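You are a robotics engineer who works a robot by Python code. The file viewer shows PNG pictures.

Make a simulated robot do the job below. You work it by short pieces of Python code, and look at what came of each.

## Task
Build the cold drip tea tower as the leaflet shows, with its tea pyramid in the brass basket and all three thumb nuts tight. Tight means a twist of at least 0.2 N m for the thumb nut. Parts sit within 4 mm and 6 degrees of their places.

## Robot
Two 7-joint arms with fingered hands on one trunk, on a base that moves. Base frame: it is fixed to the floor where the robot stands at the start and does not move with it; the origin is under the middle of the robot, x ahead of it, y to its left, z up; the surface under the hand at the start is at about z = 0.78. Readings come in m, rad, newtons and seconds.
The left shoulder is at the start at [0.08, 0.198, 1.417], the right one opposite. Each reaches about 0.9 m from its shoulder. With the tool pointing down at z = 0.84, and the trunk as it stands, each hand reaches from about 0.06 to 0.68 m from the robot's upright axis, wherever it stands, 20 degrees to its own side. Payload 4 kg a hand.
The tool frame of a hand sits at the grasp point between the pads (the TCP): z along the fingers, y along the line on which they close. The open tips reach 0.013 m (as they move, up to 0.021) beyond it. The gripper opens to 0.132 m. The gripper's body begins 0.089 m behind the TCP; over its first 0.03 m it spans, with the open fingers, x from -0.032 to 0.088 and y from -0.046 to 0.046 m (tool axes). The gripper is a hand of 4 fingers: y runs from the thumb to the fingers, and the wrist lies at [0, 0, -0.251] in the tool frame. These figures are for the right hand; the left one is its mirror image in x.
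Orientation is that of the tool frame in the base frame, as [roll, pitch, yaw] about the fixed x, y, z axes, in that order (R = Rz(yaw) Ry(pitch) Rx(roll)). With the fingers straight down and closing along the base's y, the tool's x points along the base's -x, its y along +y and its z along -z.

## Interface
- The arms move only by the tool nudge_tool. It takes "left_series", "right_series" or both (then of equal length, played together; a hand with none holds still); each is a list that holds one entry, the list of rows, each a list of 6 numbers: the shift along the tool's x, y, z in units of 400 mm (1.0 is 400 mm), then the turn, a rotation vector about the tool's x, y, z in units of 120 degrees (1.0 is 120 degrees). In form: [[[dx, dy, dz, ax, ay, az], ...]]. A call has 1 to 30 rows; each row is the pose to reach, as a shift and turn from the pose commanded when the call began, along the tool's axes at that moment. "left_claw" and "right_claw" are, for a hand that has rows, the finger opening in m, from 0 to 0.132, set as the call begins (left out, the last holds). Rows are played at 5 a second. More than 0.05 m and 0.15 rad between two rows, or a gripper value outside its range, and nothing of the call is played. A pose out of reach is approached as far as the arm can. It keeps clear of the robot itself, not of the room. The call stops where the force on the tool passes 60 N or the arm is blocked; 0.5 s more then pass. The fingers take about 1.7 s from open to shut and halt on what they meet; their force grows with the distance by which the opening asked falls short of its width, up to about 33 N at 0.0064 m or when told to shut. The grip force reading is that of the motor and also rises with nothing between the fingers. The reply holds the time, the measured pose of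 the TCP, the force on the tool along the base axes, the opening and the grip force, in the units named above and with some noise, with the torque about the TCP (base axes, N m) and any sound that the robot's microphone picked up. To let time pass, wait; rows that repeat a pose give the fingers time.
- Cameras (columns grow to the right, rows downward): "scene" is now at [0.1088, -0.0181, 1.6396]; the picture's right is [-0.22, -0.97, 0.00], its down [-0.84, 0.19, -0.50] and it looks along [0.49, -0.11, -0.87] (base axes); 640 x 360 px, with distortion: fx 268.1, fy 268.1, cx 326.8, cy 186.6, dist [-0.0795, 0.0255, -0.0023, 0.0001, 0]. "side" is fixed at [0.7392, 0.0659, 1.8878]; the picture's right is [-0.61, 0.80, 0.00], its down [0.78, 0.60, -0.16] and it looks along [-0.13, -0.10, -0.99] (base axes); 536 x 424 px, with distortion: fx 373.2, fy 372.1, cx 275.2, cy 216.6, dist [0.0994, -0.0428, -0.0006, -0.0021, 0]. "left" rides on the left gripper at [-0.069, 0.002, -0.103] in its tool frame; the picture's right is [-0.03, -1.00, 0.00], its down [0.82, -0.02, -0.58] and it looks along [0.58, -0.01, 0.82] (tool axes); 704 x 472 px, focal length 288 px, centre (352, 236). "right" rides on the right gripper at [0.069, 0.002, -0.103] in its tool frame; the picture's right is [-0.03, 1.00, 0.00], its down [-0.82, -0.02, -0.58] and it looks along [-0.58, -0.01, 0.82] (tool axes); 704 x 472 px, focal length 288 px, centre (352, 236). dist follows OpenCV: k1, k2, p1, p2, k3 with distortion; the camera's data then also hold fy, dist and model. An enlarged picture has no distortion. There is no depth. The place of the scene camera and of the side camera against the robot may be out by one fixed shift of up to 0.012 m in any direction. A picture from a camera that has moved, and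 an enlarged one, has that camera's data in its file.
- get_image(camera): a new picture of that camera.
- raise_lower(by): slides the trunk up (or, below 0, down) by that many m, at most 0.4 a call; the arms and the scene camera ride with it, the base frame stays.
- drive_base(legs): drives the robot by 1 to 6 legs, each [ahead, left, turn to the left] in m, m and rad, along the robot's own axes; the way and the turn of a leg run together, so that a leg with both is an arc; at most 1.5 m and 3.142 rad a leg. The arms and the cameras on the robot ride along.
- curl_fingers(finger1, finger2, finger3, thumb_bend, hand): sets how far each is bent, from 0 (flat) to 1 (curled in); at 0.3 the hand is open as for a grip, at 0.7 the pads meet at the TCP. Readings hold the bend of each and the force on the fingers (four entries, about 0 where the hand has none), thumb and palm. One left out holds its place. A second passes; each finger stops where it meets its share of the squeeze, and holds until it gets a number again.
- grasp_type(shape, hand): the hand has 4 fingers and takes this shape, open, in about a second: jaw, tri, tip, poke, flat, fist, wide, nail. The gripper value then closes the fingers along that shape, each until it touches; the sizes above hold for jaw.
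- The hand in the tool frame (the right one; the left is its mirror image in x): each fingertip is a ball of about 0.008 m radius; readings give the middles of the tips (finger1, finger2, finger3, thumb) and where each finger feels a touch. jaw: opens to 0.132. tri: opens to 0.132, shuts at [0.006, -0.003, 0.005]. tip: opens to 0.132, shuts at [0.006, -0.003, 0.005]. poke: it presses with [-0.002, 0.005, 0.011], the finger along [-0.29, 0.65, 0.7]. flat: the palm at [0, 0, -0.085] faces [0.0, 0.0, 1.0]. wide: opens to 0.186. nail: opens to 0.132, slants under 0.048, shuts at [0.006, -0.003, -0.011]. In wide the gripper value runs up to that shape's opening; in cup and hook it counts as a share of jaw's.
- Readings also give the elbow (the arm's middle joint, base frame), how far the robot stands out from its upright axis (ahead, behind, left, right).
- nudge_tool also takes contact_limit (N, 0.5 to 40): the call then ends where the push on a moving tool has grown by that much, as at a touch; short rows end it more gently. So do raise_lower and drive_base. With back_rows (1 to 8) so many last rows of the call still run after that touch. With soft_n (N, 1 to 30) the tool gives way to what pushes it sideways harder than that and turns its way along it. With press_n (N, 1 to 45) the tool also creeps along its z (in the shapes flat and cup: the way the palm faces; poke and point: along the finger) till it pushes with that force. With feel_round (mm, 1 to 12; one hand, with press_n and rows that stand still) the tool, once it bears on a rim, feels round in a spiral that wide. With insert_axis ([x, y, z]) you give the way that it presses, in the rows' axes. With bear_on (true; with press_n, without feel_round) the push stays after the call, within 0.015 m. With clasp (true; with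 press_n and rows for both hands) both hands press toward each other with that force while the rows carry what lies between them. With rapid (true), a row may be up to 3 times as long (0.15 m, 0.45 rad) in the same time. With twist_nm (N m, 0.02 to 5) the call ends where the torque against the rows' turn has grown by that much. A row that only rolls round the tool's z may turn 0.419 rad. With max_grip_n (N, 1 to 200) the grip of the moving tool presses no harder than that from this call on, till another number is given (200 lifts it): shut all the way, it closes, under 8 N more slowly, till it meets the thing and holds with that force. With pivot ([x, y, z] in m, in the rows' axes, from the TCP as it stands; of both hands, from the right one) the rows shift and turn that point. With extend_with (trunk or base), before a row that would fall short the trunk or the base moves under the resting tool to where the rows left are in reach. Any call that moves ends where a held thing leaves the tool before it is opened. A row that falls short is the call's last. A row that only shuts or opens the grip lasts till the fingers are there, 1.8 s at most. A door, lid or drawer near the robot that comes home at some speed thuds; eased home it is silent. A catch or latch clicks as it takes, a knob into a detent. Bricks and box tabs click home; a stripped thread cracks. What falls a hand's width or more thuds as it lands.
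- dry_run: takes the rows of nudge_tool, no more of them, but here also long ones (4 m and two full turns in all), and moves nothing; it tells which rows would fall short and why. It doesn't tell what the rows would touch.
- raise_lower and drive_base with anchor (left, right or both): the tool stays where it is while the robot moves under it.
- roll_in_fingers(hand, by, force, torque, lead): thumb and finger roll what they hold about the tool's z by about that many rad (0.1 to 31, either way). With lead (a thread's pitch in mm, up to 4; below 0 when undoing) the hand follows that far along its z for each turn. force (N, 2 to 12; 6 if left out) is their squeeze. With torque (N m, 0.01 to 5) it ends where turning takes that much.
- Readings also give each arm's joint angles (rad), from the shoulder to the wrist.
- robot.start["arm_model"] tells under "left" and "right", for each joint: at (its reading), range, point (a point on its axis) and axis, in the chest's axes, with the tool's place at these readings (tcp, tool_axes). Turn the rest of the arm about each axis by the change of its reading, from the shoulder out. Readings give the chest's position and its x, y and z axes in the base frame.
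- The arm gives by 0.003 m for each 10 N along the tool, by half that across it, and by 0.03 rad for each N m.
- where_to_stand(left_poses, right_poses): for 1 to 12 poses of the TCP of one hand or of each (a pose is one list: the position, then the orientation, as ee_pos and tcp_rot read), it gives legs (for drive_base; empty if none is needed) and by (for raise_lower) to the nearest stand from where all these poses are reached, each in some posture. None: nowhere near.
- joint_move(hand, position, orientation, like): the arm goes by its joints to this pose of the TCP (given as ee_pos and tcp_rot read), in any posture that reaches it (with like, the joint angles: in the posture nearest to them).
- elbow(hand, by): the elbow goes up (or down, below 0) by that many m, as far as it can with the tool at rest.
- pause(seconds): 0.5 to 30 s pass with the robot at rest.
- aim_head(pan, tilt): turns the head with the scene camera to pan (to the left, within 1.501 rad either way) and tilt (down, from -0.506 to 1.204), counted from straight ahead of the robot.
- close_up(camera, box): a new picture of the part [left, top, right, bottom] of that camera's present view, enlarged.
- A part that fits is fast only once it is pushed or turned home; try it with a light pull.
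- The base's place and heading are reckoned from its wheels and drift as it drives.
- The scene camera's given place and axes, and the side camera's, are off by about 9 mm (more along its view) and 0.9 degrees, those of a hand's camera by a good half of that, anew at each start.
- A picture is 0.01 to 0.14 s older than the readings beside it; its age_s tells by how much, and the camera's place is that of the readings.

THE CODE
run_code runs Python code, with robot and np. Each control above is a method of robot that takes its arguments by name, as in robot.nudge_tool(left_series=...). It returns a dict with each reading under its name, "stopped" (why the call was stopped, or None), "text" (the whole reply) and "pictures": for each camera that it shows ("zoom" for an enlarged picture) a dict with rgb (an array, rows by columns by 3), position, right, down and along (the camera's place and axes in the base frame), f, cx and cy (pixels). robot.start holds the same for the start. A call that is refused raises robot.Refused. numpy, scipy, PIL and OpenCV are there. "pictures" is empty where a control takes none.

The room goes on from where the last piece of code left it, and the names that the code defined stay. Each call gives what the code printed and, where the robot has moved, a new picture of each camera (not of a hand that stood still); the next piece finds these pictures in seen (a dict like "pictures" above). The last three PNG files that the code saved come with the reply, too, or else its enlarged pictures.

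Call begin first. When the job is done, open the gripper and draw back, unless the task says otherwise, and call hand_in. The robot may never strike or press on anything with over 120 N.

Request:
begin()

```text
The code runs in /workdir/runs/start0.
time_s: 0.0
left_ee_pos: [0.3719, 0.1147, 0.9909]
left_tcp_rot: [-3.141, 0.0, 3.141]
left_ft_force: [-0.2, 0.0, 0.0]
left_ft_torque: [-0.01, -0.01, 0.03]
left_grip_width: 0.1319
left_finger_force: 0.0
left_shape: jaw
left_bend: [0.3, 0.3, 0.3, 0.3]
left_finger forces: [0.1, 0.0, 0.0, 0.0, 0.0, 0.0]
left_fingertips: [[-0.0176, 0.0741, 0.0052], [0.0174, 0.0744, 0.0051], [0.0181, -0.0738, 0.0049], [-0.0179, -0.0737, 0.0053]]
left_joint angles: [-0.272, -0.728, 1.255, 1.422, 2.122, 2.545, -2.318]
left_elbow: [0.0848, 0.1949, 1.1636]
right_ee_pos: [0.3773, -0.2615, 0.9911]
right_tcp_rot: [3.141, -0.001, -3.141]
right_ft_force: [1.2, 0.0, 0.1]
right_ft_torque: [0.02, 0.01, 0.02]
right_grip_width: 0.1317
right_finger_force: 0.0
right_shape: jaw
right_bend: [0.3, 0.3, 0.3, 0.3]
right_finger forces: [0.0, 0.0, 0.1, 0.0, 0.1, 0.0]
right_fingertips: [[0.0177, 0.0737, 0.005], [-0.0185, 0.0744, 0.0049], [-0.0182, -0.0745, 0.0042], [0.0172, -0.0735, 0.0048]]
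right_joint angles: [0.211, -0.691, 1.211, 1.445, 2.093, 2.581, 0.311]
right_elbow: [0.0878, -0.1996, 1.1594]
trunk travel left (down, up): [-0.826, 0.014]
robot x, y, heading: [0.0014, -0.0003, 0.002]
stands out: [0.465, 0.275, 0.294, 0.344]
chest position: [0.002, -0.0012, 1.4173]
chest axes: [[1.0, 0.0, -0.001], [0.0, 1.0, 0.0002], [0.001, -0.0002, 1.0]]
head pan, tilt: [-0.227, 1.045]
at 0 s; pictures: scene, right, left, side
```

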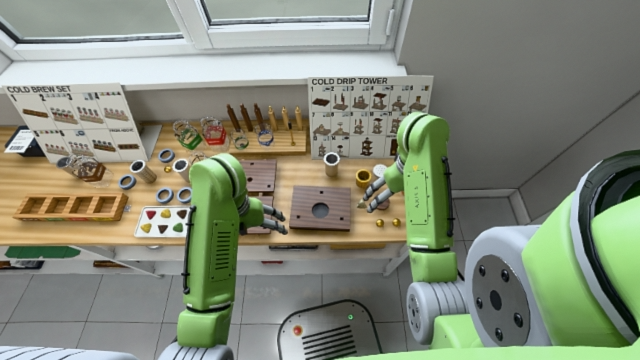

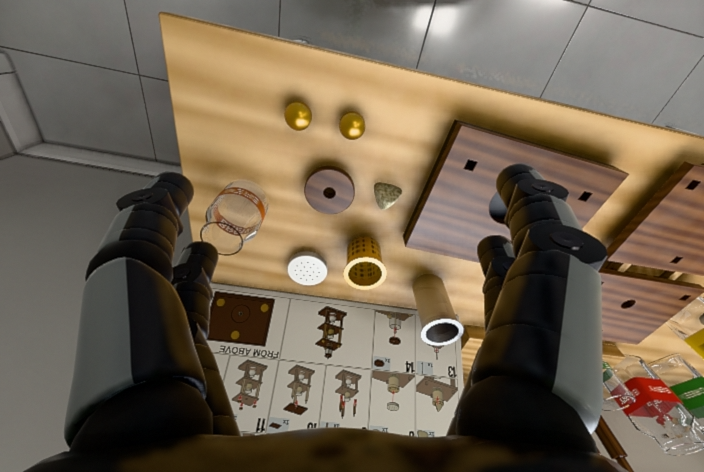

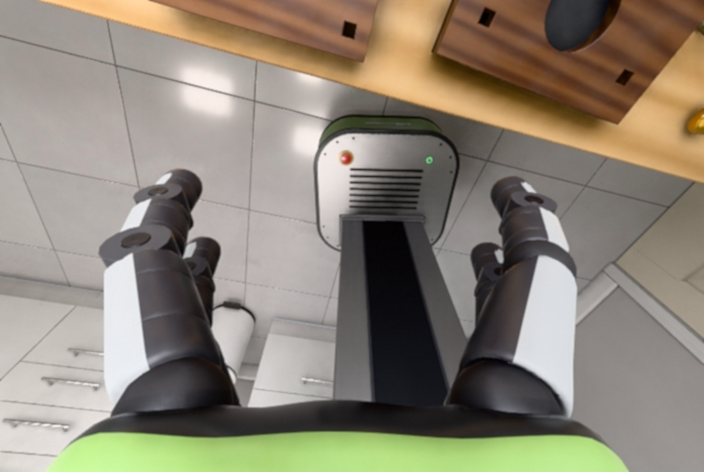

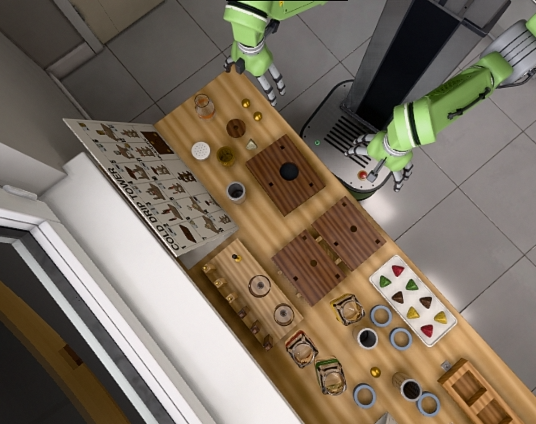

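```python
import numpy as np, time
from PIL import Image
print(robot.start.keys())
print(robot.start['arm_model'])
for k,v in robot.start['pictures'].items():
    print(k,{a:(b if a!='rgb' else b.shape) for a,b in v.items()})
r=robot.close_up(camera='scene',box=[300,70,440,165])
print(r['text'])
print({a:(b if a!='rgb' else b.shape) for a,b in r['pictures']['zoom'].items()})
r=robot.close_up(camera='side',box=[55,110,245,265])
r=robot.close_up(camera='right',box=[200,280,470,450])
```

```text
dict_keys(['stopped', 'text', 'time_s', 'left_ee_pos', 'left_tcp_rot', 'left_ft_force', 'left_ft_torque', 'left_grip_width', 'left_finger_force', 'left_shape', 'left_bend', 'left_finger forces', 'left_fingertips', 'left_joint angles', 'left_elbow', 'right_ee_pos', 'right_tcp_rot', 'right_ft_force', 'right_ft_torque', 'right_grip_width', 'right_finger_force', 'right_shape', 'right_bend', 'right_finger forces', 'right_fingertips', 'right_joint angles', 'right_elbow', 'trunk travel left (down, up)', 'robot x, y, heading', 'stands out', 'chest position', 'chest axes', 'head pan, tilt', 'pictures', 'arm_model'])
{'left': {'at': [-0.27192, -0.72798, 1.25524, 1.42262, 2.12215, 2.54469, -2.31815], 'range': [[-1.8675, 1.8675], [-1.15192, 2.16421], [-0.45379, 1.65806], [0.03491, 2.56563], [-2.86234, 2.86234], [-2.86234, 2.86234], [-3.00197, 3.00197]], 'point': [[0.0785, 0.1979, 0.1002], [0.0786, 0.1979, 0.0002], [-0.0289, 0.2278, -0.1253], [0.0826, 0.1967, -0.2522], [0.1828, 0.1688, -0.2494], [0.3684, 0.117, -0.1725], [0.3685, 0.117, -0.2425]], 'axis': [[-0.001, 0.0002, 1.0], [-0.2687, -0.9632, 0.0], [-0.2687, -0.9632, 0.0], [-0.2687, -0.9632, 0.0], [-0.8945, 0.2495, -0.371], [-0.5892, 0.6352, 0.4994], [-0.0011, 0.0002, 1.0]], 'slides': [False, False, False, False, False, False, False], 'tcp':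 [0.3687, 0.117, -0.4238], 'tool_axes': [[-1.0, -0.0001, -0.0011], [-0.0001, 1.0, -0.0002], [0.0011, -0.0002, -1.0]]}, 'right': {'at': [0.21136, -0.69115, 1.21161, 1.44583, 2.09282, 2.58152, 0.31049], 'range': [[-1.8675, 1.8675], [-1.15192, 2.16421], [-0.45379, 1.65806], [0.03491, 2.56563], [-2.86234, 2.86234], [-2.86234, 2.86234], [-3.00197, 3.00197]], 'point': [[0.0785, -0.1972, 0.1003], [0.0786, -0.1972, 0.0003], [-0.026, -0.1748, -0.1292], [0.0864, -0.1989, -0.2569], [0.188, -0.2207, -0.2525], [0.3752, -0.2608, -0.1723], [0.3752, -0.2609, -0.2423]], 'axis': [[0.001, -0.0002, -1.0], [-0.2098, -0.9777, 0.0], [-0.2098, -0.9777, 0.0], [-0.2098, -0.9777, 0.0], [0.9019, -0.1935, 0.3861], [0.8251, 0.2645, -0.4993], [0.0011, -0.0002, -1.0]], 'slides': [False, False, False, False, False, False, False], 'tcp': [0.3754, -0.2609, -0.4237], 'tool_axes': [[-1.0, 0.0, -0.0011], [0.0, 1.0, -0.0002], [0.0011, -0.0002, -1.0]]}}
scene {'position': array([ 0.1088, -0.0181,  1.6396]), 'right': array([-0.2247, -0.9744,  0.    ]), 'down': array([-0.8436,  0.1945, -0.5005]), 'along': array([ 0.4877, -0.1125, -0.8658]), 'f': 268.1, 'cx': 326.8, 'cy': 186.6, 'fy': 268.1, 'dist': array([-0.0795,  0.0255, -0.0023,  0.0001,  0.    ]), 'model': 'radial', 'age_s': 0.1, 'rgb': (360, 640, 3)}
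right {'position': array([ 0.3088, -0.2588,  1.0957]), 'right': array([2.380e-02, 9.997e-01, 7.000e-04]), 'down': array([ 0.8165, -0.0198,  0.5771]), 'along': array([ 0.577 , -0.0132, -0.8166]), 'f': 287.7, 'cx': 352.0, 'cy': 236.0, 'age_s': 0.097, 'rgb': (472, 704, 3)}
left {'position': array([0.4407, 0.117 , 1.096 ]), 'right': array([ 2.470e-02, -9.997e-01,  2.000e-04]), 'down': array([-0.8161, -0.0201,  0.5776]), 'along': array([-0.5774, -0.0145, -0.8163]), 'f': 287.7, 'cx': 352.0, 'cy': 236.0, 'age_s': 0.095, 'rgb': (472, 704, 3)}
side {'position': array([0.7392, 0.0659, 1.8878]), 'right': array([-0.6062,  0.7953,  0.    ]), 'down': array([ 0.7847,  0.5982, -0.1624]), 'along': array([-0.1292, -0.0985, -0.9867]), 'f': 373.2, 'cx': 275.2, 'cy': 216.6, 'fy': 372.1, 'dist': array([ 0.0994, -0.0428, -0.0006, -0.0021,  0.    ]), 'model': 'radial', 'age_s': 0.096, 'rgb': (424, 536, 3)}
3.67 times; it has an f, cx and cy of its own
{'position': array([ 0.1088, -0.0181,  1.6396]), 'right': array([-0.2247, -0.9744,  0.    ]), 'down': array([-0.8436,  0.1945, -0.5005]), 'along': array([ 0.4877, -0.1125, -0.8658]), 'f': 983.4, 'cx': 156.9, 'cy': 437.5, 'age_s': 0.1, 'rgb': (358, 640, 3)}
at 0 s; pictures: 002_zoom.png, 003_zoom.png, 004_zoom.png
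```

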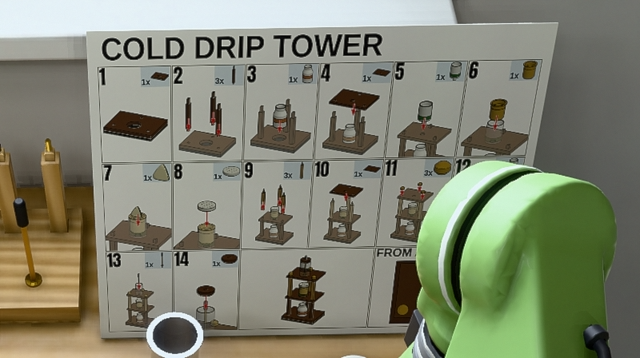

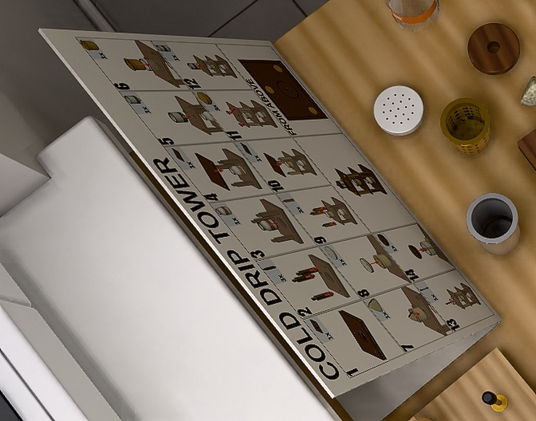

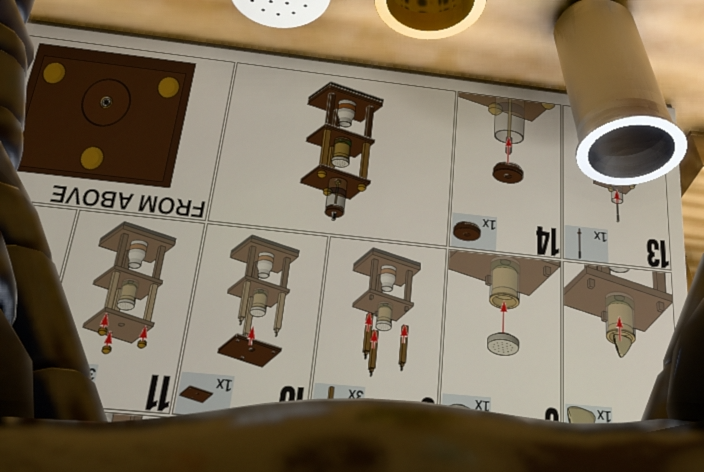

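```python
import cv2
def mosaic(ims,name,cols=2,scale=1):
    h=max(i.shape[0] for i in ims); w=max(i.shape[1] for i in ims)
    rows=(len(ims)+cols-1)//cols
    M=np.zeros((h*rows,w*cols,3),np.uint8)
    for k,i in enumerate(ims):
        M[(k//cols)*h:(k//cols)*h+i.shape[0],(k%cols)*w:(k%cols)*w+i.shape[1]]=i
    if scale!=1: M=cv2.resize(M,None,fx=scale,fy=scale,interpolation=cv2.INTER_CUBIC)
    Image.fromarray(M).save(name)
def zoom(cam,box):
    return robot.close_up(camera=cam,box=[int(b) for b in box])['pictures']['zoom']
zs=[zoom('scene',b)['rgb'] for b in ([306,84,376,124],[366,84,436,124],[306,108,376,148],[366,108,436,148],[306,125,376,165],[366,125,436,165])]
mosaic(zs,'a.png',2)
```

```text
at 0 s; pictures: a.png
```

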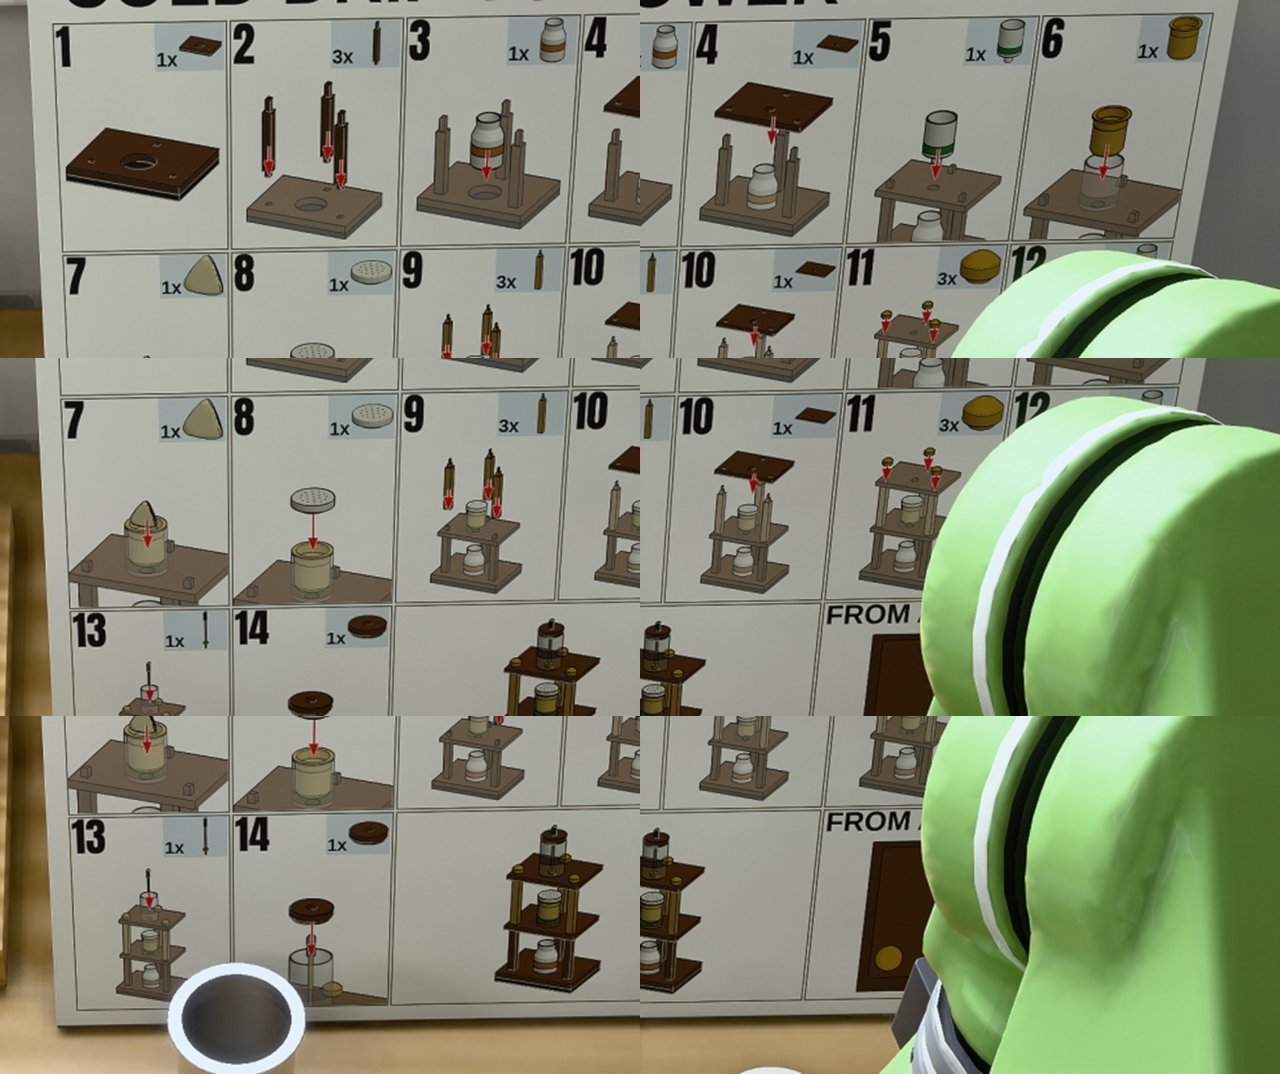

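```python
zs=[zoom('side',b)['rgb'] for b in ([180,85,290,172],[215,130,335,225],[265,190,395,310],[195,235,315,355],[270,280,420,400],[340,245,480,355])]
mosaic(zs,'a.png',2)
zs=[zoom('scene',b)['rgb'] for b in ([210,95,316,155],[140,110,246,170],[290,140,410,240],[220,150,340,240])]
mosaic(zs,'b.png',2)
```

```text
at 0 s; pictures: a.png, b.png
```

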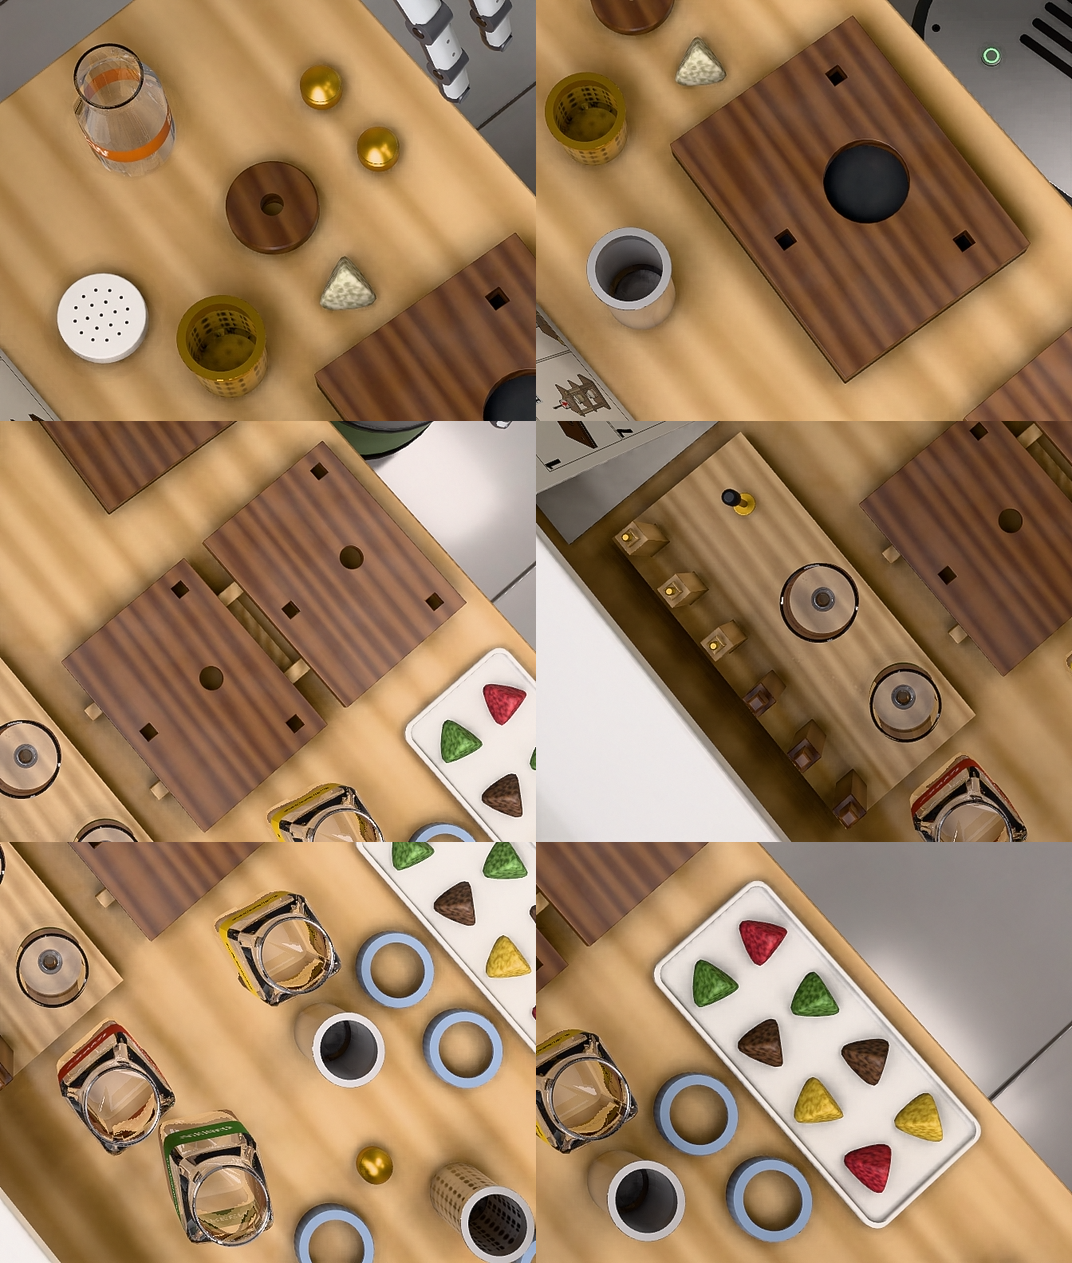

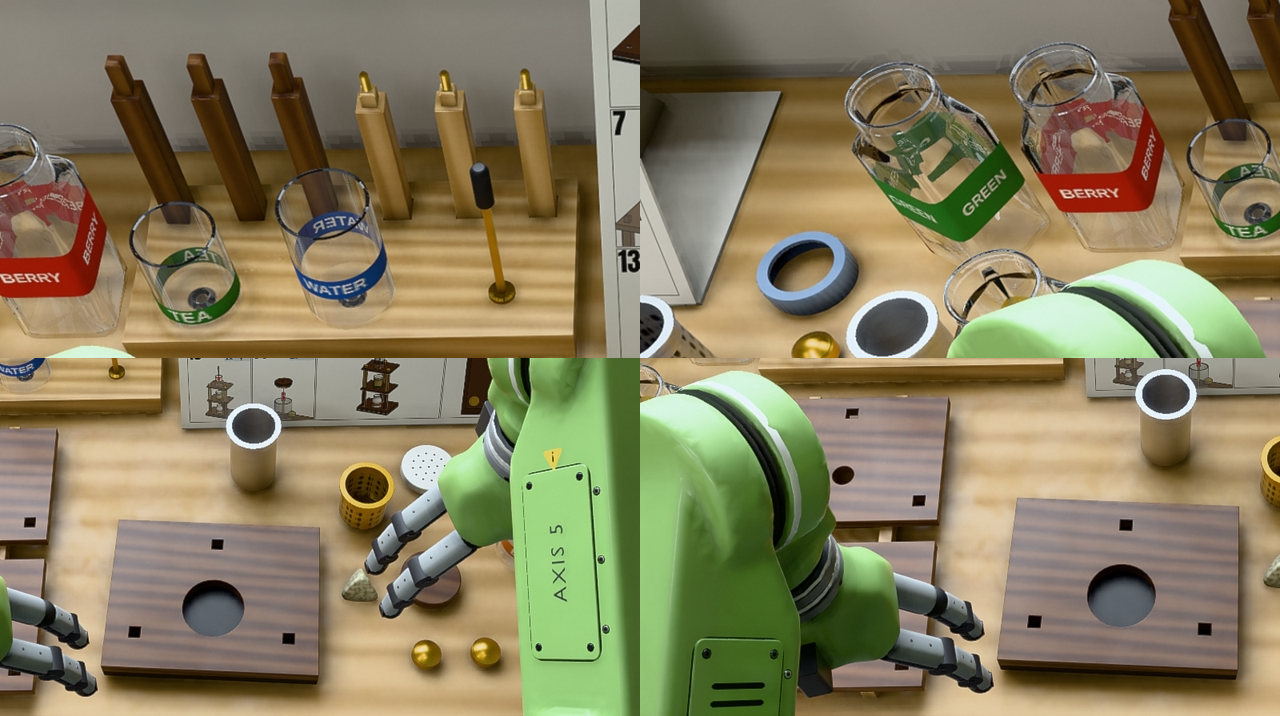

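```python
from scipy.spatial.transform import Rotation as Rot
from scipy.optimize import least_squares
np.set_printoptions(precision=4,suppress=True,linewidth=160)
def camR(p): return np.array([p['right'],p['down'],p['along']]).T  # cam->base
def Kof(p): return np.array([[p['f'],0,p['cx']],[0,p.get('fy',p['f']),p['cy']],[0,0,1.]])
def ray(p,uv):
    uv=np.array(uv,float).reshape(1,1,2)
    d=p.get('dist',None)
    n=cv2.undistortPoints(uv,Kof(p),None if d is None else np.array(d,float)).ravel()
    v=camR(p)@np.array([n[0],n[1],1.]); return np.array(p['position'],float),v/np.linalg.norm(v)
def onz(p,uv,z):
    o,v=ray(p,uv); return o+v*(z-o[2])/v[2]
def proj(p,X):
    X=np.atleast_2d(np.array(X,float)); c=(X-p['position'])@camR(p)
    d=p.get('dist',None)
    uv,_=cv2.projectPoints(c,np.zeros(3),np.zeros(3),Kof(p),None if d is None else np.array(d,float))
    return uv.reshape(-1,2).squeeze()
def tri(obs):
    A=np.zeros((3,3));b=np.zeros(3);rs=[ray(p,uv) for p,uv in obs]
    for o,v in rs:
        M=np.eye(3)-np.outer(v,v);A+=M;b+=M@o
    X=np.linalg.solve(A,b)
    return X,[round(float(np.linalg.norm(np.cross(X-o,v)))*1000,1) for o,v in rs]
S0=robot.start['pictures']
pts={'base recess':((289,171),(320,210)),'nutA':((246,103),(396,222)),'nutB':((257,116),(380,223)),'shelf2 hole':((314,262),(258,176)),'steel top':((236,190),(332,158)),'basket':((226,155),(363,175)),'needle top':((234,257),(290,126))}
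for k,(a,b) in pts.items(): print(k,tri([(S0['side'],a),(S0['scene'],b)]))
for k,a in {'carafe':(207,106),'lid':(236,128),'pyr':(251,145),'disc':(201,150),'shelf1':(353,229),'nutC':(376,372),'water':(260,286),'tea':(283,315),'cornerR':(229,64),'edge':(536,405),'edge2':(400,240)}.items(): print(k,onz(S0['side'],a,0.79))
```

```text
base recess (array([ 0.4734, -0.0831,  0.8507]), [3.6, 3.6])
nutA (array([ 0.3816, -0.3131,  0.8377]), [2.5, 2.5])
nutB (array([ 0.3922, -0.2634,  0.8328]), [3.1, 3.1])
shelf2 hole (array([0.6419, 0.1135, 0.8595]), [10.6, 10.6])
steel top (array([ 0.6182, -0.1552,  0.9184]), [2.0, 2.0])
basket (array([ 0.5519, -0.247 ,  0.8829]), [2.3, 2.3])
needle top (array([ 0.7597, -0.0428,  0.951 ]), [4.4, 4.4])
carafe [ 0.4466 -0.4222  0.79  ]
lid [ 0.448  -0.3077  0.79  ]
pyr [ 0.463  -0.2378  0.79  ]
disc [ 0.5684 -0.3484  0.79  ]
shelf1 [0.4857 0.1618 0.79  ]
nutC [0.772  0.4387 0.79  ]
water [0.7837 0.0448 0.79  ]
tea [0.8078 0.1463 0.79  ]
cornerR [ 0.296  -0.4538  0.79  ]
edge [0.5796 0.8127 0.79  ]
edge2 [0.4295 0.2889 0.79  ]
at 0 s; pictures: none, as the robot has not moved
```

```python
for k,(a,b,c) in {'nutA':((246,103),(396,222),(298,115)),'nutB':((257,116),(380,223),(352,125)),'basket':((226,155),(363,175),(365,273)),'steel':((236,190),(332,158),(441,332))}.items():
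    print(k,tri([(S0['side'],a),(S0['right'],c)]),tri([(S0['scene'],b),(S0['right'],c)]))
ST={'last':robot.start}
def upd(r):
    if 'right_ee_pos' in r or 'left_ee_pos' in r:
        d=dict(ST['last']); d.update(r); ST['last']=d
    return r
def pose(h,r=None):
    r=r or ST['last']
    return np.array(r[h+'_ee_pos'],float),Rot.from_euler('xyz',r[h+'_tcp_rot']).as_matrix()
def Rdown(yaw=0.):  # tool down, yaw(deg) about base z
    return Rot.from_euler('z',yaw,degrees=True).as_matrix()@np.diag([-1.,1,-1])
def eul(R): return Rot.from_matrix(R).as_euler('xyz').tolist()
r=upd(robot.pause(seconds=0.5)); print(r['text']); print(r['right_ee_pos'],r['right_tcp_rot'],r['right_fingertips'])
r=robot.dry_run(right_series=[[[0,0,-0.1,0,0,0]]]); print(r)
```

```text
nutA (array([ 0.372 , -0.3167,  0.815 ]), [7.2, 7.2]) (array([ 0.3566, -0.292 ,  0.8965]), [5.6, 5.6])
nutB (array([ 0.383 , -0.2662,  0.8146]), [6.8, 6.8]) (array([ 0.3791, -0.2578,  0.847 ]), [7.7, 7.7])
basket (array([ 0.5431, -0.2549,  0.8447]), [6.6, 6.6]) (array([ 0.5786, -0.2549,  0.8172]), [12.4, 12.4])
steel (array([ 0.6112, -0.1619,  0.8779]), [5.1, 5.1]) (array([ 0.6454, -0.155 ,  0.8624]), [12.3, 12.3])
time_s: 0.5
left_ee_pos: [0.3721, 0.1147, 0.9909]
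left_tcp_rot: [-3.141, 0.0, 3.141]
left_ft_force: [0.5, -0.1, -0.3]
left_mean force: [0.18, 0.16, -0.12]
left_ft_torque: [0.0, 0.01, 0.01]
left_grip_width: 0.1319
left_finger_force: 0.2
left_shape: jaw
left_bend: [0.3, 0.3, 0.3, 0.3]
left_finger forces: [0.0, 0.1, 0.1, 0.0, 0.1, 0.0]
left_fingertips: [[-0.0176, 0.0741, 0.0052], [0.0174, 0.0744, 0.0051], [0.0181, -0.0738, 0.0049], [-0.0179, -0.0737, 0.0053]]
left_joint angles: [-0.272, -0.726, 1.257, 1.421, 2.122, 2.545, -2.32]
left_elbow: [0.0848, 0.1949, 1.1636]
right_ee_pos: [0.3774, -0.2615, 0.9916]
right_tcp_rot: [3.141, -0.001, -3.141]
right_ft_force: [0.3, -0.2, 0.9]
right_mean force: [0.27, -0.19, -0.23]
right_ft_torque: [0.02, 0.02, 0.0]
right_grip_width: 0.1317
right_finger_force: 0.1
right_shape: jaw
right_bend: [0.3, 0.3, 0.3, 0.3]
right_finger forces: [0.1, 0.0, 0.1, 0.0, 0.0, 0.0]
right_fingertips: [[0.0177, 0.0737, 0.005], [-0.0185, 0.0744, 0.0049], [-0.0182, -0.0745, 0.0042], [0.0172, -0.0735, 0.0048]]
right_joint angles: [0.211, -0.691, 1.215, 1.443, 2.091, 2.585, 0.307]
right_elbow: [0.0885, -0.1971, 1.1588]
trunk travel left (down, up): [-0.826, 0.014]
robot x, y, heading: [0.0014, -0.0003, 0.002]
stands out: [0.466, 0.275, 0.294, 0.344]
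chest position: [0.0021, -0.0012, 1.4173]
chest axes: [[1.0, 0.0, -0.001], [0.0, 1.0, 0.0002], [0.001, -0.0002, 1.0]]
head pan, tilt: [-0.227, 1.045]
[0.3774, -0.2615, 0.9916] [3.141, -0.001, -3.141] [[0.0177, 0.0737, 0.005], [-0.0185, 0.0744, 0.0049], [-0.0182, -0.0745, 0.0042], [0.0172, -0.0735, 0.0048]]
{'stopped': None, 'text': "right hand would fall short: row 1 (row 1: the arm would meet the robot's body; short by 0.01 m and 0.0 rad; no clear posture reaches the last pose from here; it does with the base 0.0 m ahead and 0.1 to the left; it does with the tool turned by [-0.262, 0.0, 0.0] rad about the base axes; with extend_with the robot looks for a place from which the rows are in reach)\nright fingertips at the last pose, as now bent (base frame): [[0.358, -0.187, 1.027], [0.394, -0.187, 1.027], [0.394, -0.335, 1.027], [0.358, -0.335, 1.027]]", 'right hand would fall short': "row 1 (row 1: the arm would meet the robot's body; short by 0.01 m and 0.0 rad; no clear posture reaches the last pose from here; it does with the base 0.0 m ahead and 0.1 to the left; it does with the tool turned by [-0.262, 0.0, 0.0] rad about the base axes; with extend_with the robot looks for a place from which the rows are in reach)", 'right fingertips at the last pose, as now bent (base frame)': [[0.358, -0.187, 1.027], [0.394, -0.187, 1.027], [0.394, -0.335, 1.027], [0.358, -0.335, 1.027]], 'pictures': {}}
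at 1 s; pictures: scene, side
```

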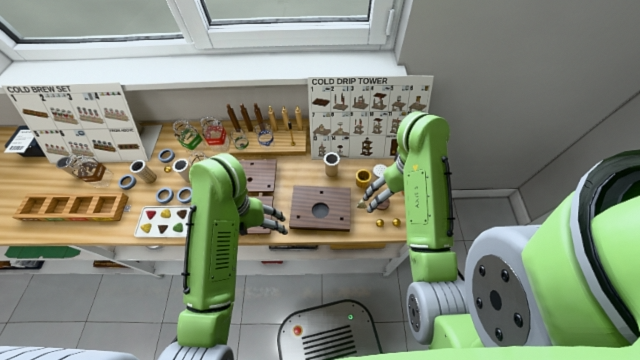

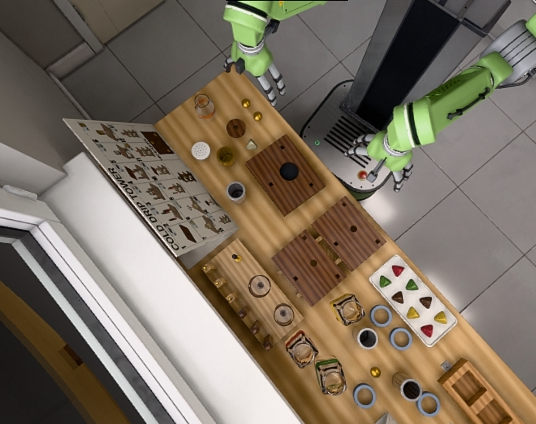

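```python
AM=robot.start['arm_model']
def fk(h,q,full=False):
    m=AM[h];R=np.eye(3);t=np.zeros(3);P=[]
    for i in range(7):
        a=np.array(m['axis'][i]);a=a/np.linalg.norm(a);p=np.array(m['point'][i])
        P.append(R@p+t)
        Ri=Rot.from_rotvec(a*(q[i]-m['at'][i])).as_matrix()
        t=t+R@(p-Ri@p);R=R@Ri
    T=R@np.array(m['tcp'])+t;RR=R@np.array(m['tool_axes']).T
    return (T,RR,np.array(P)) if full else (T,RR)
def rows_to(h,targets,start=None):
    p0,R0=start or pose(h)
    out=[]
    for p,R in targets:
        out.append(list(R0.T@(np.array(p)-p0)/0.4)+list(Rot.from_matrix(R0.T@R).as_rotvec()/np.radians(120)))
    return [[float(x) for x in r] for r in out]
def dry(h,targets):
    r=robot.dry_run(**{h+'_series':[rows_to(h,targets)]}); return r['text'].split('\n')[0]
t=time.time()
for x,y in [(0.38,-0.26),(0.47,-0.1),(0.55,-0.15),(0.65,-0.15)]:
    for z in (1.0,1.05,1.1,1.15,1.2):
        print(x,y,z,dry('right',[((x,y,z),Rdown(0))])[:330])
print(time.time()-t)
```

```text
0.38 -0.26 1.0 every row is in reach
0.38 -0.26 1.05 right hand would fall short: row 1 (row 1: the arm would meet the robot's body; short by 0.027 m and 0.0 rad; no clear posture reaches the last pose from here; it does with the base 0.0 m ahead and 0.1 to the left; it does with the tool turned by [-0.262, 0.0, 0.0] rad about the base axes; with extend_with the robot looks for a 
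0.38 -0.26 1.1 right hand would fall short: row 1 (row 1: the arm would meet the robot's body; short by 0.072 m and 0.0 rad; no clear posture reaches the last pose from here; it does with the base -0.071 m ahead and 0.071 to the left; it does with the tool turned by [-0.192, -0.192, 0.0] rad about the base axes; with extend_with the robot look
0.38 -0.26 1.15 right hand would fall short: row 1 (row 1: the arm would meet the robot's body; short by 0.128 m and 0.0 rad; no clear posture reaches the last pose from here; it does with the base -0.141 m ahead and 0.141 to the left; it does with the tool turned by [0.0, -0.524, 0.0] rad about the base axes; with extend_with the robot looks f
0.38 -0.26 1.2 right hand would fall short: row 1 (row 1: the arm would meet the robot's body; short by 0.175 m and 0.0 rad; no clear posture reaches the last pose from here; it does with the base -0.141 m ahead and 0.141 to the left; it does with the tool turned by [-0.367, -0.367, 0.0] rad about the base axes; with extend_with the robot look
0.47 -0.1 1.0 every row is in reach
0.47 -0.1 1.05 every row is in reach
0.47 -0.1 1.1 every row is in reach
0.47 -0.1 1.15 right hand would fall short: row 1 (row 1: joint 3, 6 at its end (1 is at the shoulder); short by 0.093 m and 0.0 rad; no clear posture reaches the last pose from here; it does with the base -0.071 m ahead and 0.071 to the left; it does with the tool turned by [0.192, -0.192, 0.0] rad about the base axes; with extend_with the ro
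0.47 -0.1 1.2 right hand would fall short: row 1 (row 1: joint 3, 6 at its end (1 is at the shoulder); short by 0.158 m and 0.0 rad; no clear posture reaches the last pose from here; it does with the base -0.1 m ahead and 0.0 to the left; it does with the tool turned by [0.367, -0.367, 0.0] rad about the base axes; with extend_with the robot 
0.55 -0.15 1.0 every row is in reach
0.55 -0.15 1.05 every row is in reach
0.55 -0.15 1.1 every row is in reach
0.55 -0.15 1.15 every row is in reach
0.55 -0.15 1.2 right hand would fall short: row 1 (row 1: joint 3, 6 at its end (1 is at the shoulder); short by 0.131 m and 0.0 rad; another posture of the arm reaches the last pose; with extend_with the robot looks for a place from which the rows are in reach)
0.65 -0.15 1.0 every row is in reach
0.65 -0.15 1.05 every row is in reach
0.65 -0.15 1.1 every row is in reach
0.65 -0.15 1.15 every row is in reach
0.65 -0.15 1.2 every row is in reach
4.407342195510864
at 1 s; pictures: scene, side
```

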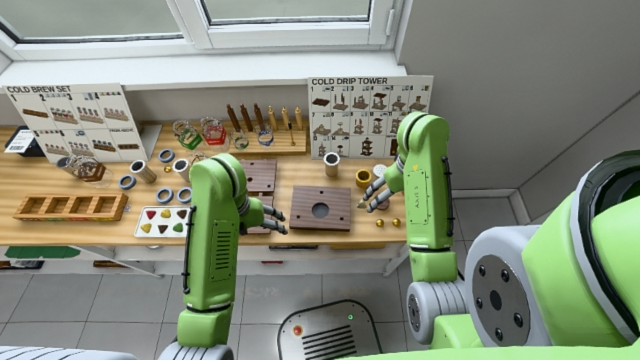

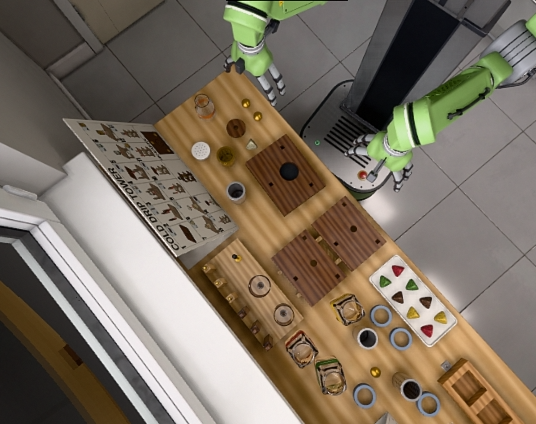

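```python
def interp(p0,R0,p1,R1,step=0.03,astep=0.11):
    rv=Rot.from_matrix(R0.T@R1).as_rotvec()
    n=int(max(1,np.ceil(np.linalg.norm(p1-p0)/step),np.ceil(np.linalg.norm(rv)/astep)))
    return [(p0+(p1-p0)*k/n,R0@Rot.from_rotvec(rv*k/n).as_matrix()) for k in range(1,n+1)]
def nudge(h,rows,claw=None,**kw):
    a={h+'_series':[[[float(x) for x in r] for r in rows]]}
    if claw is not None: a[h+'_claw']=float(claw)
    a.update(kw); return upd(robot.nudge_tool(**a))
def brief(h,r=None):
    r=r or ST['last']; p,R=pose(h,r)
    print(h[0],'p',p,'rpy',np.degrees(r[h+'_tcp_rot']).round(1),'F',r[h+'_ft_force'],'T',r[h+'_ft_torque'],'w',r[h+'_grip_width'],'g',r[h+'_finger_force'],'stop',r.get('stopped'))
def extra(r):
    known=('time_s','left_','right_','trunk travel','robot x','stands out','chest ','head pan','at ')
    ls=[l for l in r['text'].split('\n') if not l.startswith(known)]
    if ls: print('  >>',' | '.join(ls))
def move(h,p=None,R=None,step=0.03,astep=0.11,claw=None,fix=False,quiet=False,check=True,**kw):
    p0,R0=pose(h); p=p0 if p is None else np.array(p,float); R=R0 if R is None else R
    W=interp(p0,R0,p,R,step,astep)
    if check:
        d=dry(h,W[::max(1,len(W)//20)]+[W[-1]])
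        if 'every row is in reach' not in d: raise RuntimeError(d)
    while W:
        w,W=W[:30],W[30:]
        r=nudge(h,rows_to(h,w),claw=claw,**kw)
        extra(r)
        if r['stopped']: brief(h); return r
    if fix:
        for i in range(2):
            pc,Rc=pose(h)
            if np.linalg.norm(pc-p)<0.0005 and Rot.from_matrix(Rc.T@R).magnitude()<0.003: break
            r=nudge(h,rows_to(h,[(p,R)]*2))
    if not quiet: brief(h)
    return r
PICS=[]
def snap(h):
    r=robot.get_image(camera=h); p=dict(r['pictures'][h]); p['hand']=h
    if h in('left','right'):
        rr=r if h+'_ee_pos' in r else ST['last']
        p['tcp'],p['R']=pose(h,rr)
    PICS.append(p); return p
r=robot.get_image(camera='right'); print(r.keys())
p=snap('right')
move('left',(0.40,0.33,1.02),Rdown(0))
move('left',None,Rdown(90)); move('left',None,Rdown(165))
ims=[p['rgb']]
for P,yaw in [((0.44,-0.20,1.0),-15),((0.46,-0.08,0.99),-15),((0.50,-0.10,1.03),25)]:
    move('right',P,Rdown(yaw)); upd(robot.pause(seconds=0.5)); ims.append(snap('right')['rgb'])
mosaic(ims,'a.png')
```

```text
dict_keys(['stopped', 'text', 'taken', 'pictures'])
Traceback (most recent call last):
  File "code7", line 43, in <module>
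    move('left',(0.40,0.33,1.02),Rdown(0))
    ~~~~^^^^^^^^^^^^^^^^^^^^^^^^^^^^^^^^^^
  File "code7", line 21, in move
    if 'every row is in reach' not in d: raise RuntimeError(d)
                                         ^^^^^^^^^^^^^^^^^^^^^
RuntimeError: left hand would fall short: row 5 (row 5: the arm would meet the robot's body; short by 0.016 m and 0.0 rad; another posture of the arm reaches the last pose; with extend_with the robot looks for a place from which the rows are in reach)
at 1 s; pictures: scene, side
```

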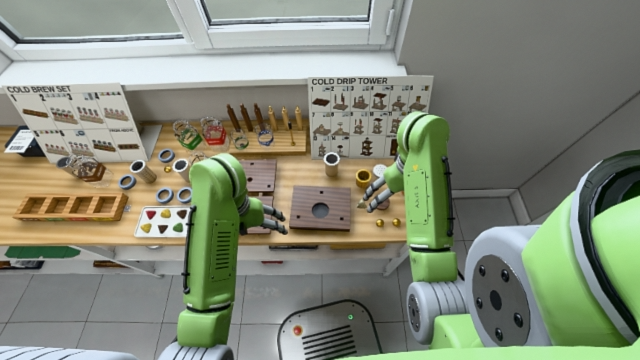

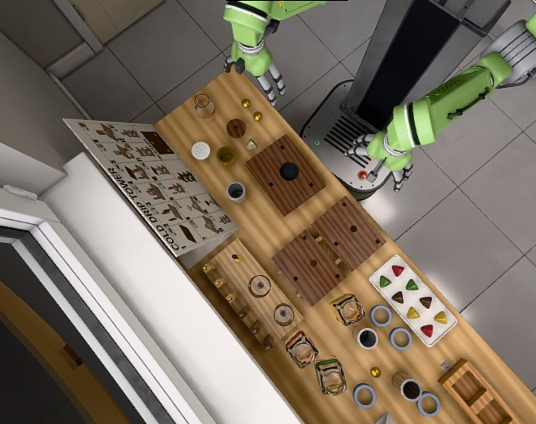

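```python
move('left',(0.45,0.30,1.0),Rdown(0))
move('left',None,Rdown(90)); move('left',None,Rdown(165))
ims=[p['rgb']]
for P,yaw in [((0.44,-0.20,1.0),-15),((0.46,-0.08,0.99),-15),((0.50,-0.10,1.03),25)]:
    move('right',P,Rdown(yaw)); upd(robot.pause(seconds=0.5)); ims.append(snap('right')['rgb'])
mosaic(ims,'a.png')
```

```text
>> left joints allow a turn about the tool's z of: [0.349, -6.109]
l p [0.4472 0.2999 1.0007] rpy [-180.    0.  180.] F [-0.3, 0.2, -0.2] T [0.01, -0.02, -0.01] w 0.1319 g 0.1 stop None
  >> left joints allow a turn about the tool's z of: [1.92, -4.538]
l p [0.4488 0.3022 1.0018] rpy [179.9   0.  -89.9] F [0.2, 0.8, 0.0] T [0.04, -0.01, -0.05] w 0.1319 g 0.1 stop None
  >> left joints allow a turn about the tool's z of: [3.142, -3.142]
l p [0.4493 0.3016 1.0018] rpy [179.9   0.1 -15. ] F [-0.7, 0.1, 0.8] T [0.0, -0.04, 0.0] w 0.1319 g 0.1 stop None
  >> right joints allow a turn about the tool's z of: [2.443, -4.014]
r p [ 0.4373 -0.1999  1.0024] rpy [179.8   0.1 165.1] F [0.1, 0.2, 0.8] T [0.0, 0.01, 0.02] w 0.1317 g 0.1 stop None
  >> right joints allow a turn about the tool's z of: [2.094, -4.363]
r p [ 0.4615 -0.0798  0.9846] rpy [-179.9   -0.1  165.1] F [0.2, -0.6, -0.2] T [0.0, -0.02, -0.01] w 0.1317 g 0.1 stop None
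  >> right joints allow a turn about the tool's z of: [2.793, -3.491]
r p [ 0.5009 -0.1006  1.0328] rpy [-179.9   -0.2 -155. ] F [-0.7, -0.1, 0.0] T [0.01, 0.01, 0.0] w 0.1317 g 0.0 stop None
at 17 s; pictures: scene, right, left, side, a.png
```

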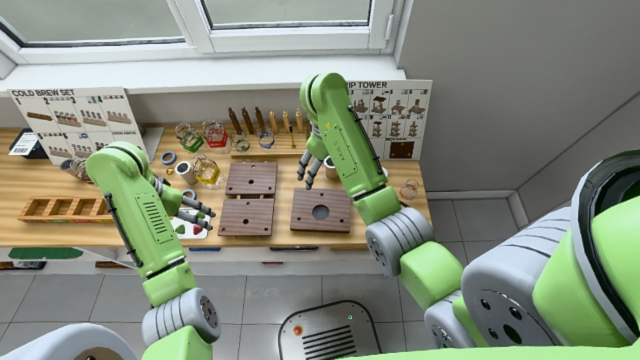

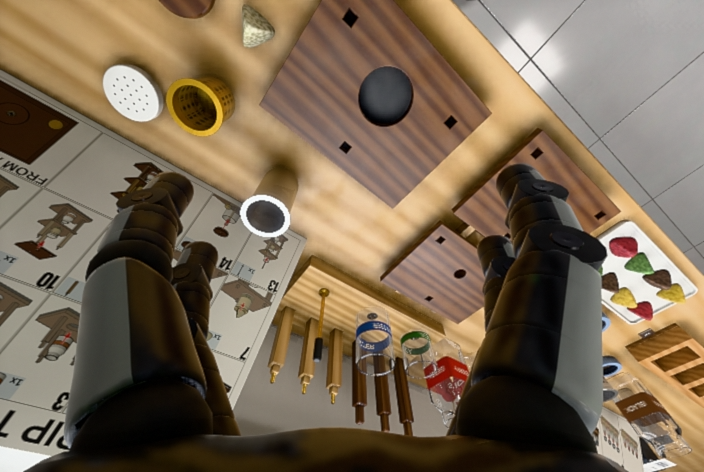

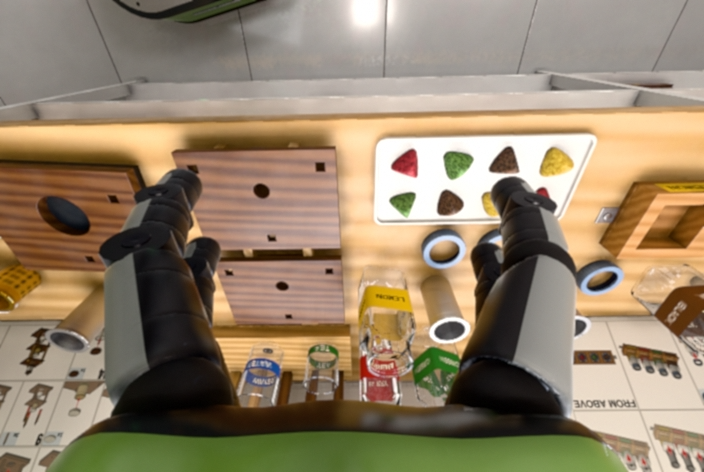

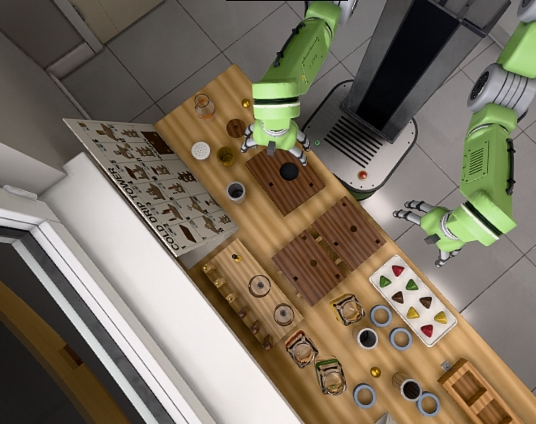

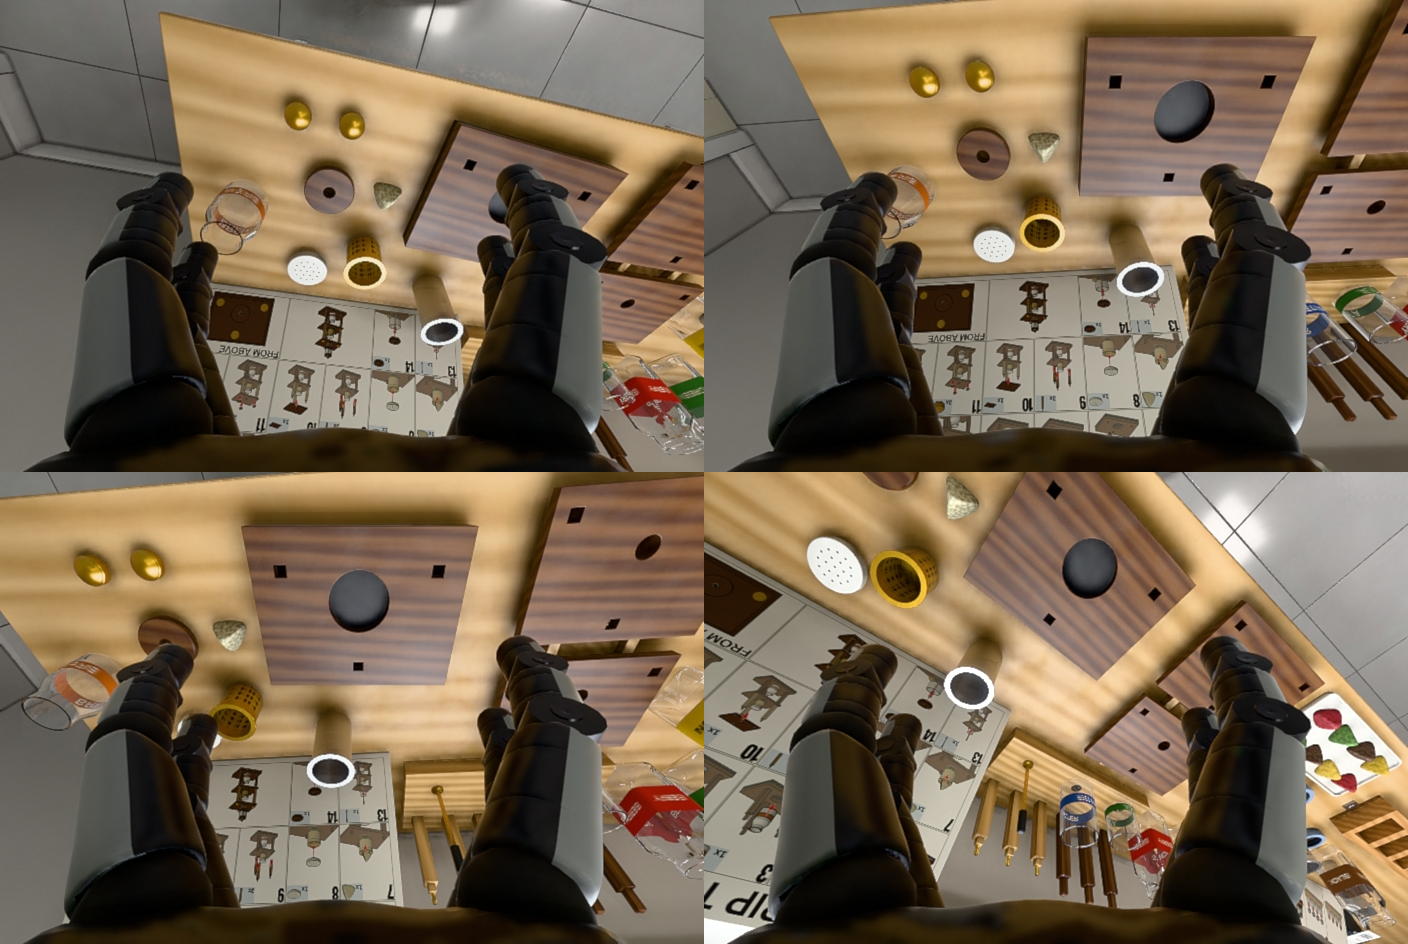

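```python
for q in PICS: print(q['tcp'],q['R'].T@(q['position']-q['tcp']),(q['R'].T@camR(q))[:,2])
def extra(r):
    known=('time_s','left_','right_','trunk travel','robot x','stands out','chest ','head pan','at ','left joints allow','right joints allow')
    ls=[l for l in r['text'].split('\n') if not l.startswith(known)]
    if ls: print('  >>',' | '.join(ls))
def Rt(yaw,tilt=0,side=0):
    # tool down, then tilted so that the fingers point forward (tilt>0) along the yawed heading
    return Rot.from_euler('z',yaw,degrees=True).as_matrix()@Rot.from_euler('y',-tilt,degrees=True).as_matrix()@Rot.from_euler('x',side,degrees=True).as_matrix()@np.diag([-1.,1,-1])
def settle(t=0.6): return upd(robot.pause(seconds=t))
ims=[]
for P,R in [((0.47,-0.08,0.97),Rt(75)),((0.50,-0.03,0.96),Rt(30,-15)),((0.45,-0.07,0.93),Rt(-15,-20)),((0.45,-0.06,0.96),Rt(-60,0)),((0.48,-0.07,0.97),Rt(-110,0)),((0.46,-0.05,1.0),Rt(-50,0,15))]:
    try:
        move('right',P,R); settle(); brief('right'); ims.append(snap('right')['rgb'])
    except RuntimeError as e: print(e)
mosaic(ims,'a.png')
```

```text
[ 0.3774 -0.2615  0.9916] [ 0.0685  0.0028 -0.1045] [-0.577  -0.0135  0.8166]
[ 0.4377 -0.2003  1.0032] [ 0.0672  0.0029 -0.1038] [-0.5769 -0.0147  0.8166]
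[ 0.4613 -0.0798  0.9844] [ 0.0697  0.0018 -0.1045] [-0.5783 -0.0127  0.8158]
[ 0.499  -0.0995  1.0324] [ 0.0678  0.0009 -0.1045] [-0.5764 -0.0145  0.8171]
r p [ 0.4708 -0.0795  0.9712] rpy [-179.8    0.1 -105. ] F [0.3, -0.5, -0.7] T [-0.03, 0.01, 0.03] w 0.1317 g 0.2 stop None
r p [ 0.4712 -0.0798  0.9714] rpy [-179.8    0.1 -105.3] F [-0.6, -0.5, -0.4] T [0.02, -0.01, 0.03] w 0.1317 g 0.1 stop None
r p [ 0.5002 -0.0314  0.9587] rpy [-179.9  -15.1 -149.9] F [0.0, -0.7, 0.7] T [-0.01, 0.01, 0.01] w 0.1317 g 0.1 stop None
r p [ 0.5005 -0.0314  0.9587] rpy [ 180.   -15.  -149.7] F [0.3, -1.0, -0.4] T [-0.03, 0.01, 0.02] w 0.1317 g 0.0 stop None
r p [ 0.4481 -0.0703  0.9326] rpy [-179.9  -20.1  164.7] F [-0.7, -0.6, -0.1] T [0.01, -0.04, -0.01] w 0.1317 g 0.2 stop None
r p [ 0.4481 -0.0704  0.9322] rpy [-179.9  -20.1  165. ] F [0.1, -0.6, 0.5] T [-0.04, 0.0, -0.02] w 0.1317 g 0.1 stop None
r p [ 0.4505 -0.0566  0.9586] rpy [179.8  -0.3 119.5] F [-0.6, 0.7, -0.5] T [0.01, -0.04, 0.03] w 0.1317 g 0.1 stop None
r p [ 0.4514 -0.0577  0.958 ] rpy [-180.    -0.3  119.8] F [-0.8, 0.1, 0.4] T [-0.02, -0.03, 0.0] w 0.1317 g 0.1 stop None
r p [ 0.479  -0.0699  0.9702] rpy [179.9   0.2  70.1] F [1.4, -0.5, 0.9] T [-0.03, -0.01, -0.02] w 0.1317 g 0.0 stop None
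r p [ 0.4786 -0.0701  0.9703] rpy [179.8   0.2  70.2] F [-0.1, 0.4, -0.7] T [-0.01, -0.01, -0.02] w 0.1317 g 0.0 stop None
r p [ 0.4608 -0.0517  0.999 ] rpy [165.   -0.1 129.9] F [0.1, -1.0, -0.1] T [-0.01, -0.01, 0.01] w 0.1317 g 0.2 stop None
r p [ 0.461  -0.0516  0.9988] rpy [165.1  -0.1 129.9] F [0.1, 0.2, -0.7] T [0.0, 0.0, -0.01] w 0.1317 g 0.0 stop None
at 33 s; pictures: scene, right, side, a.png
```

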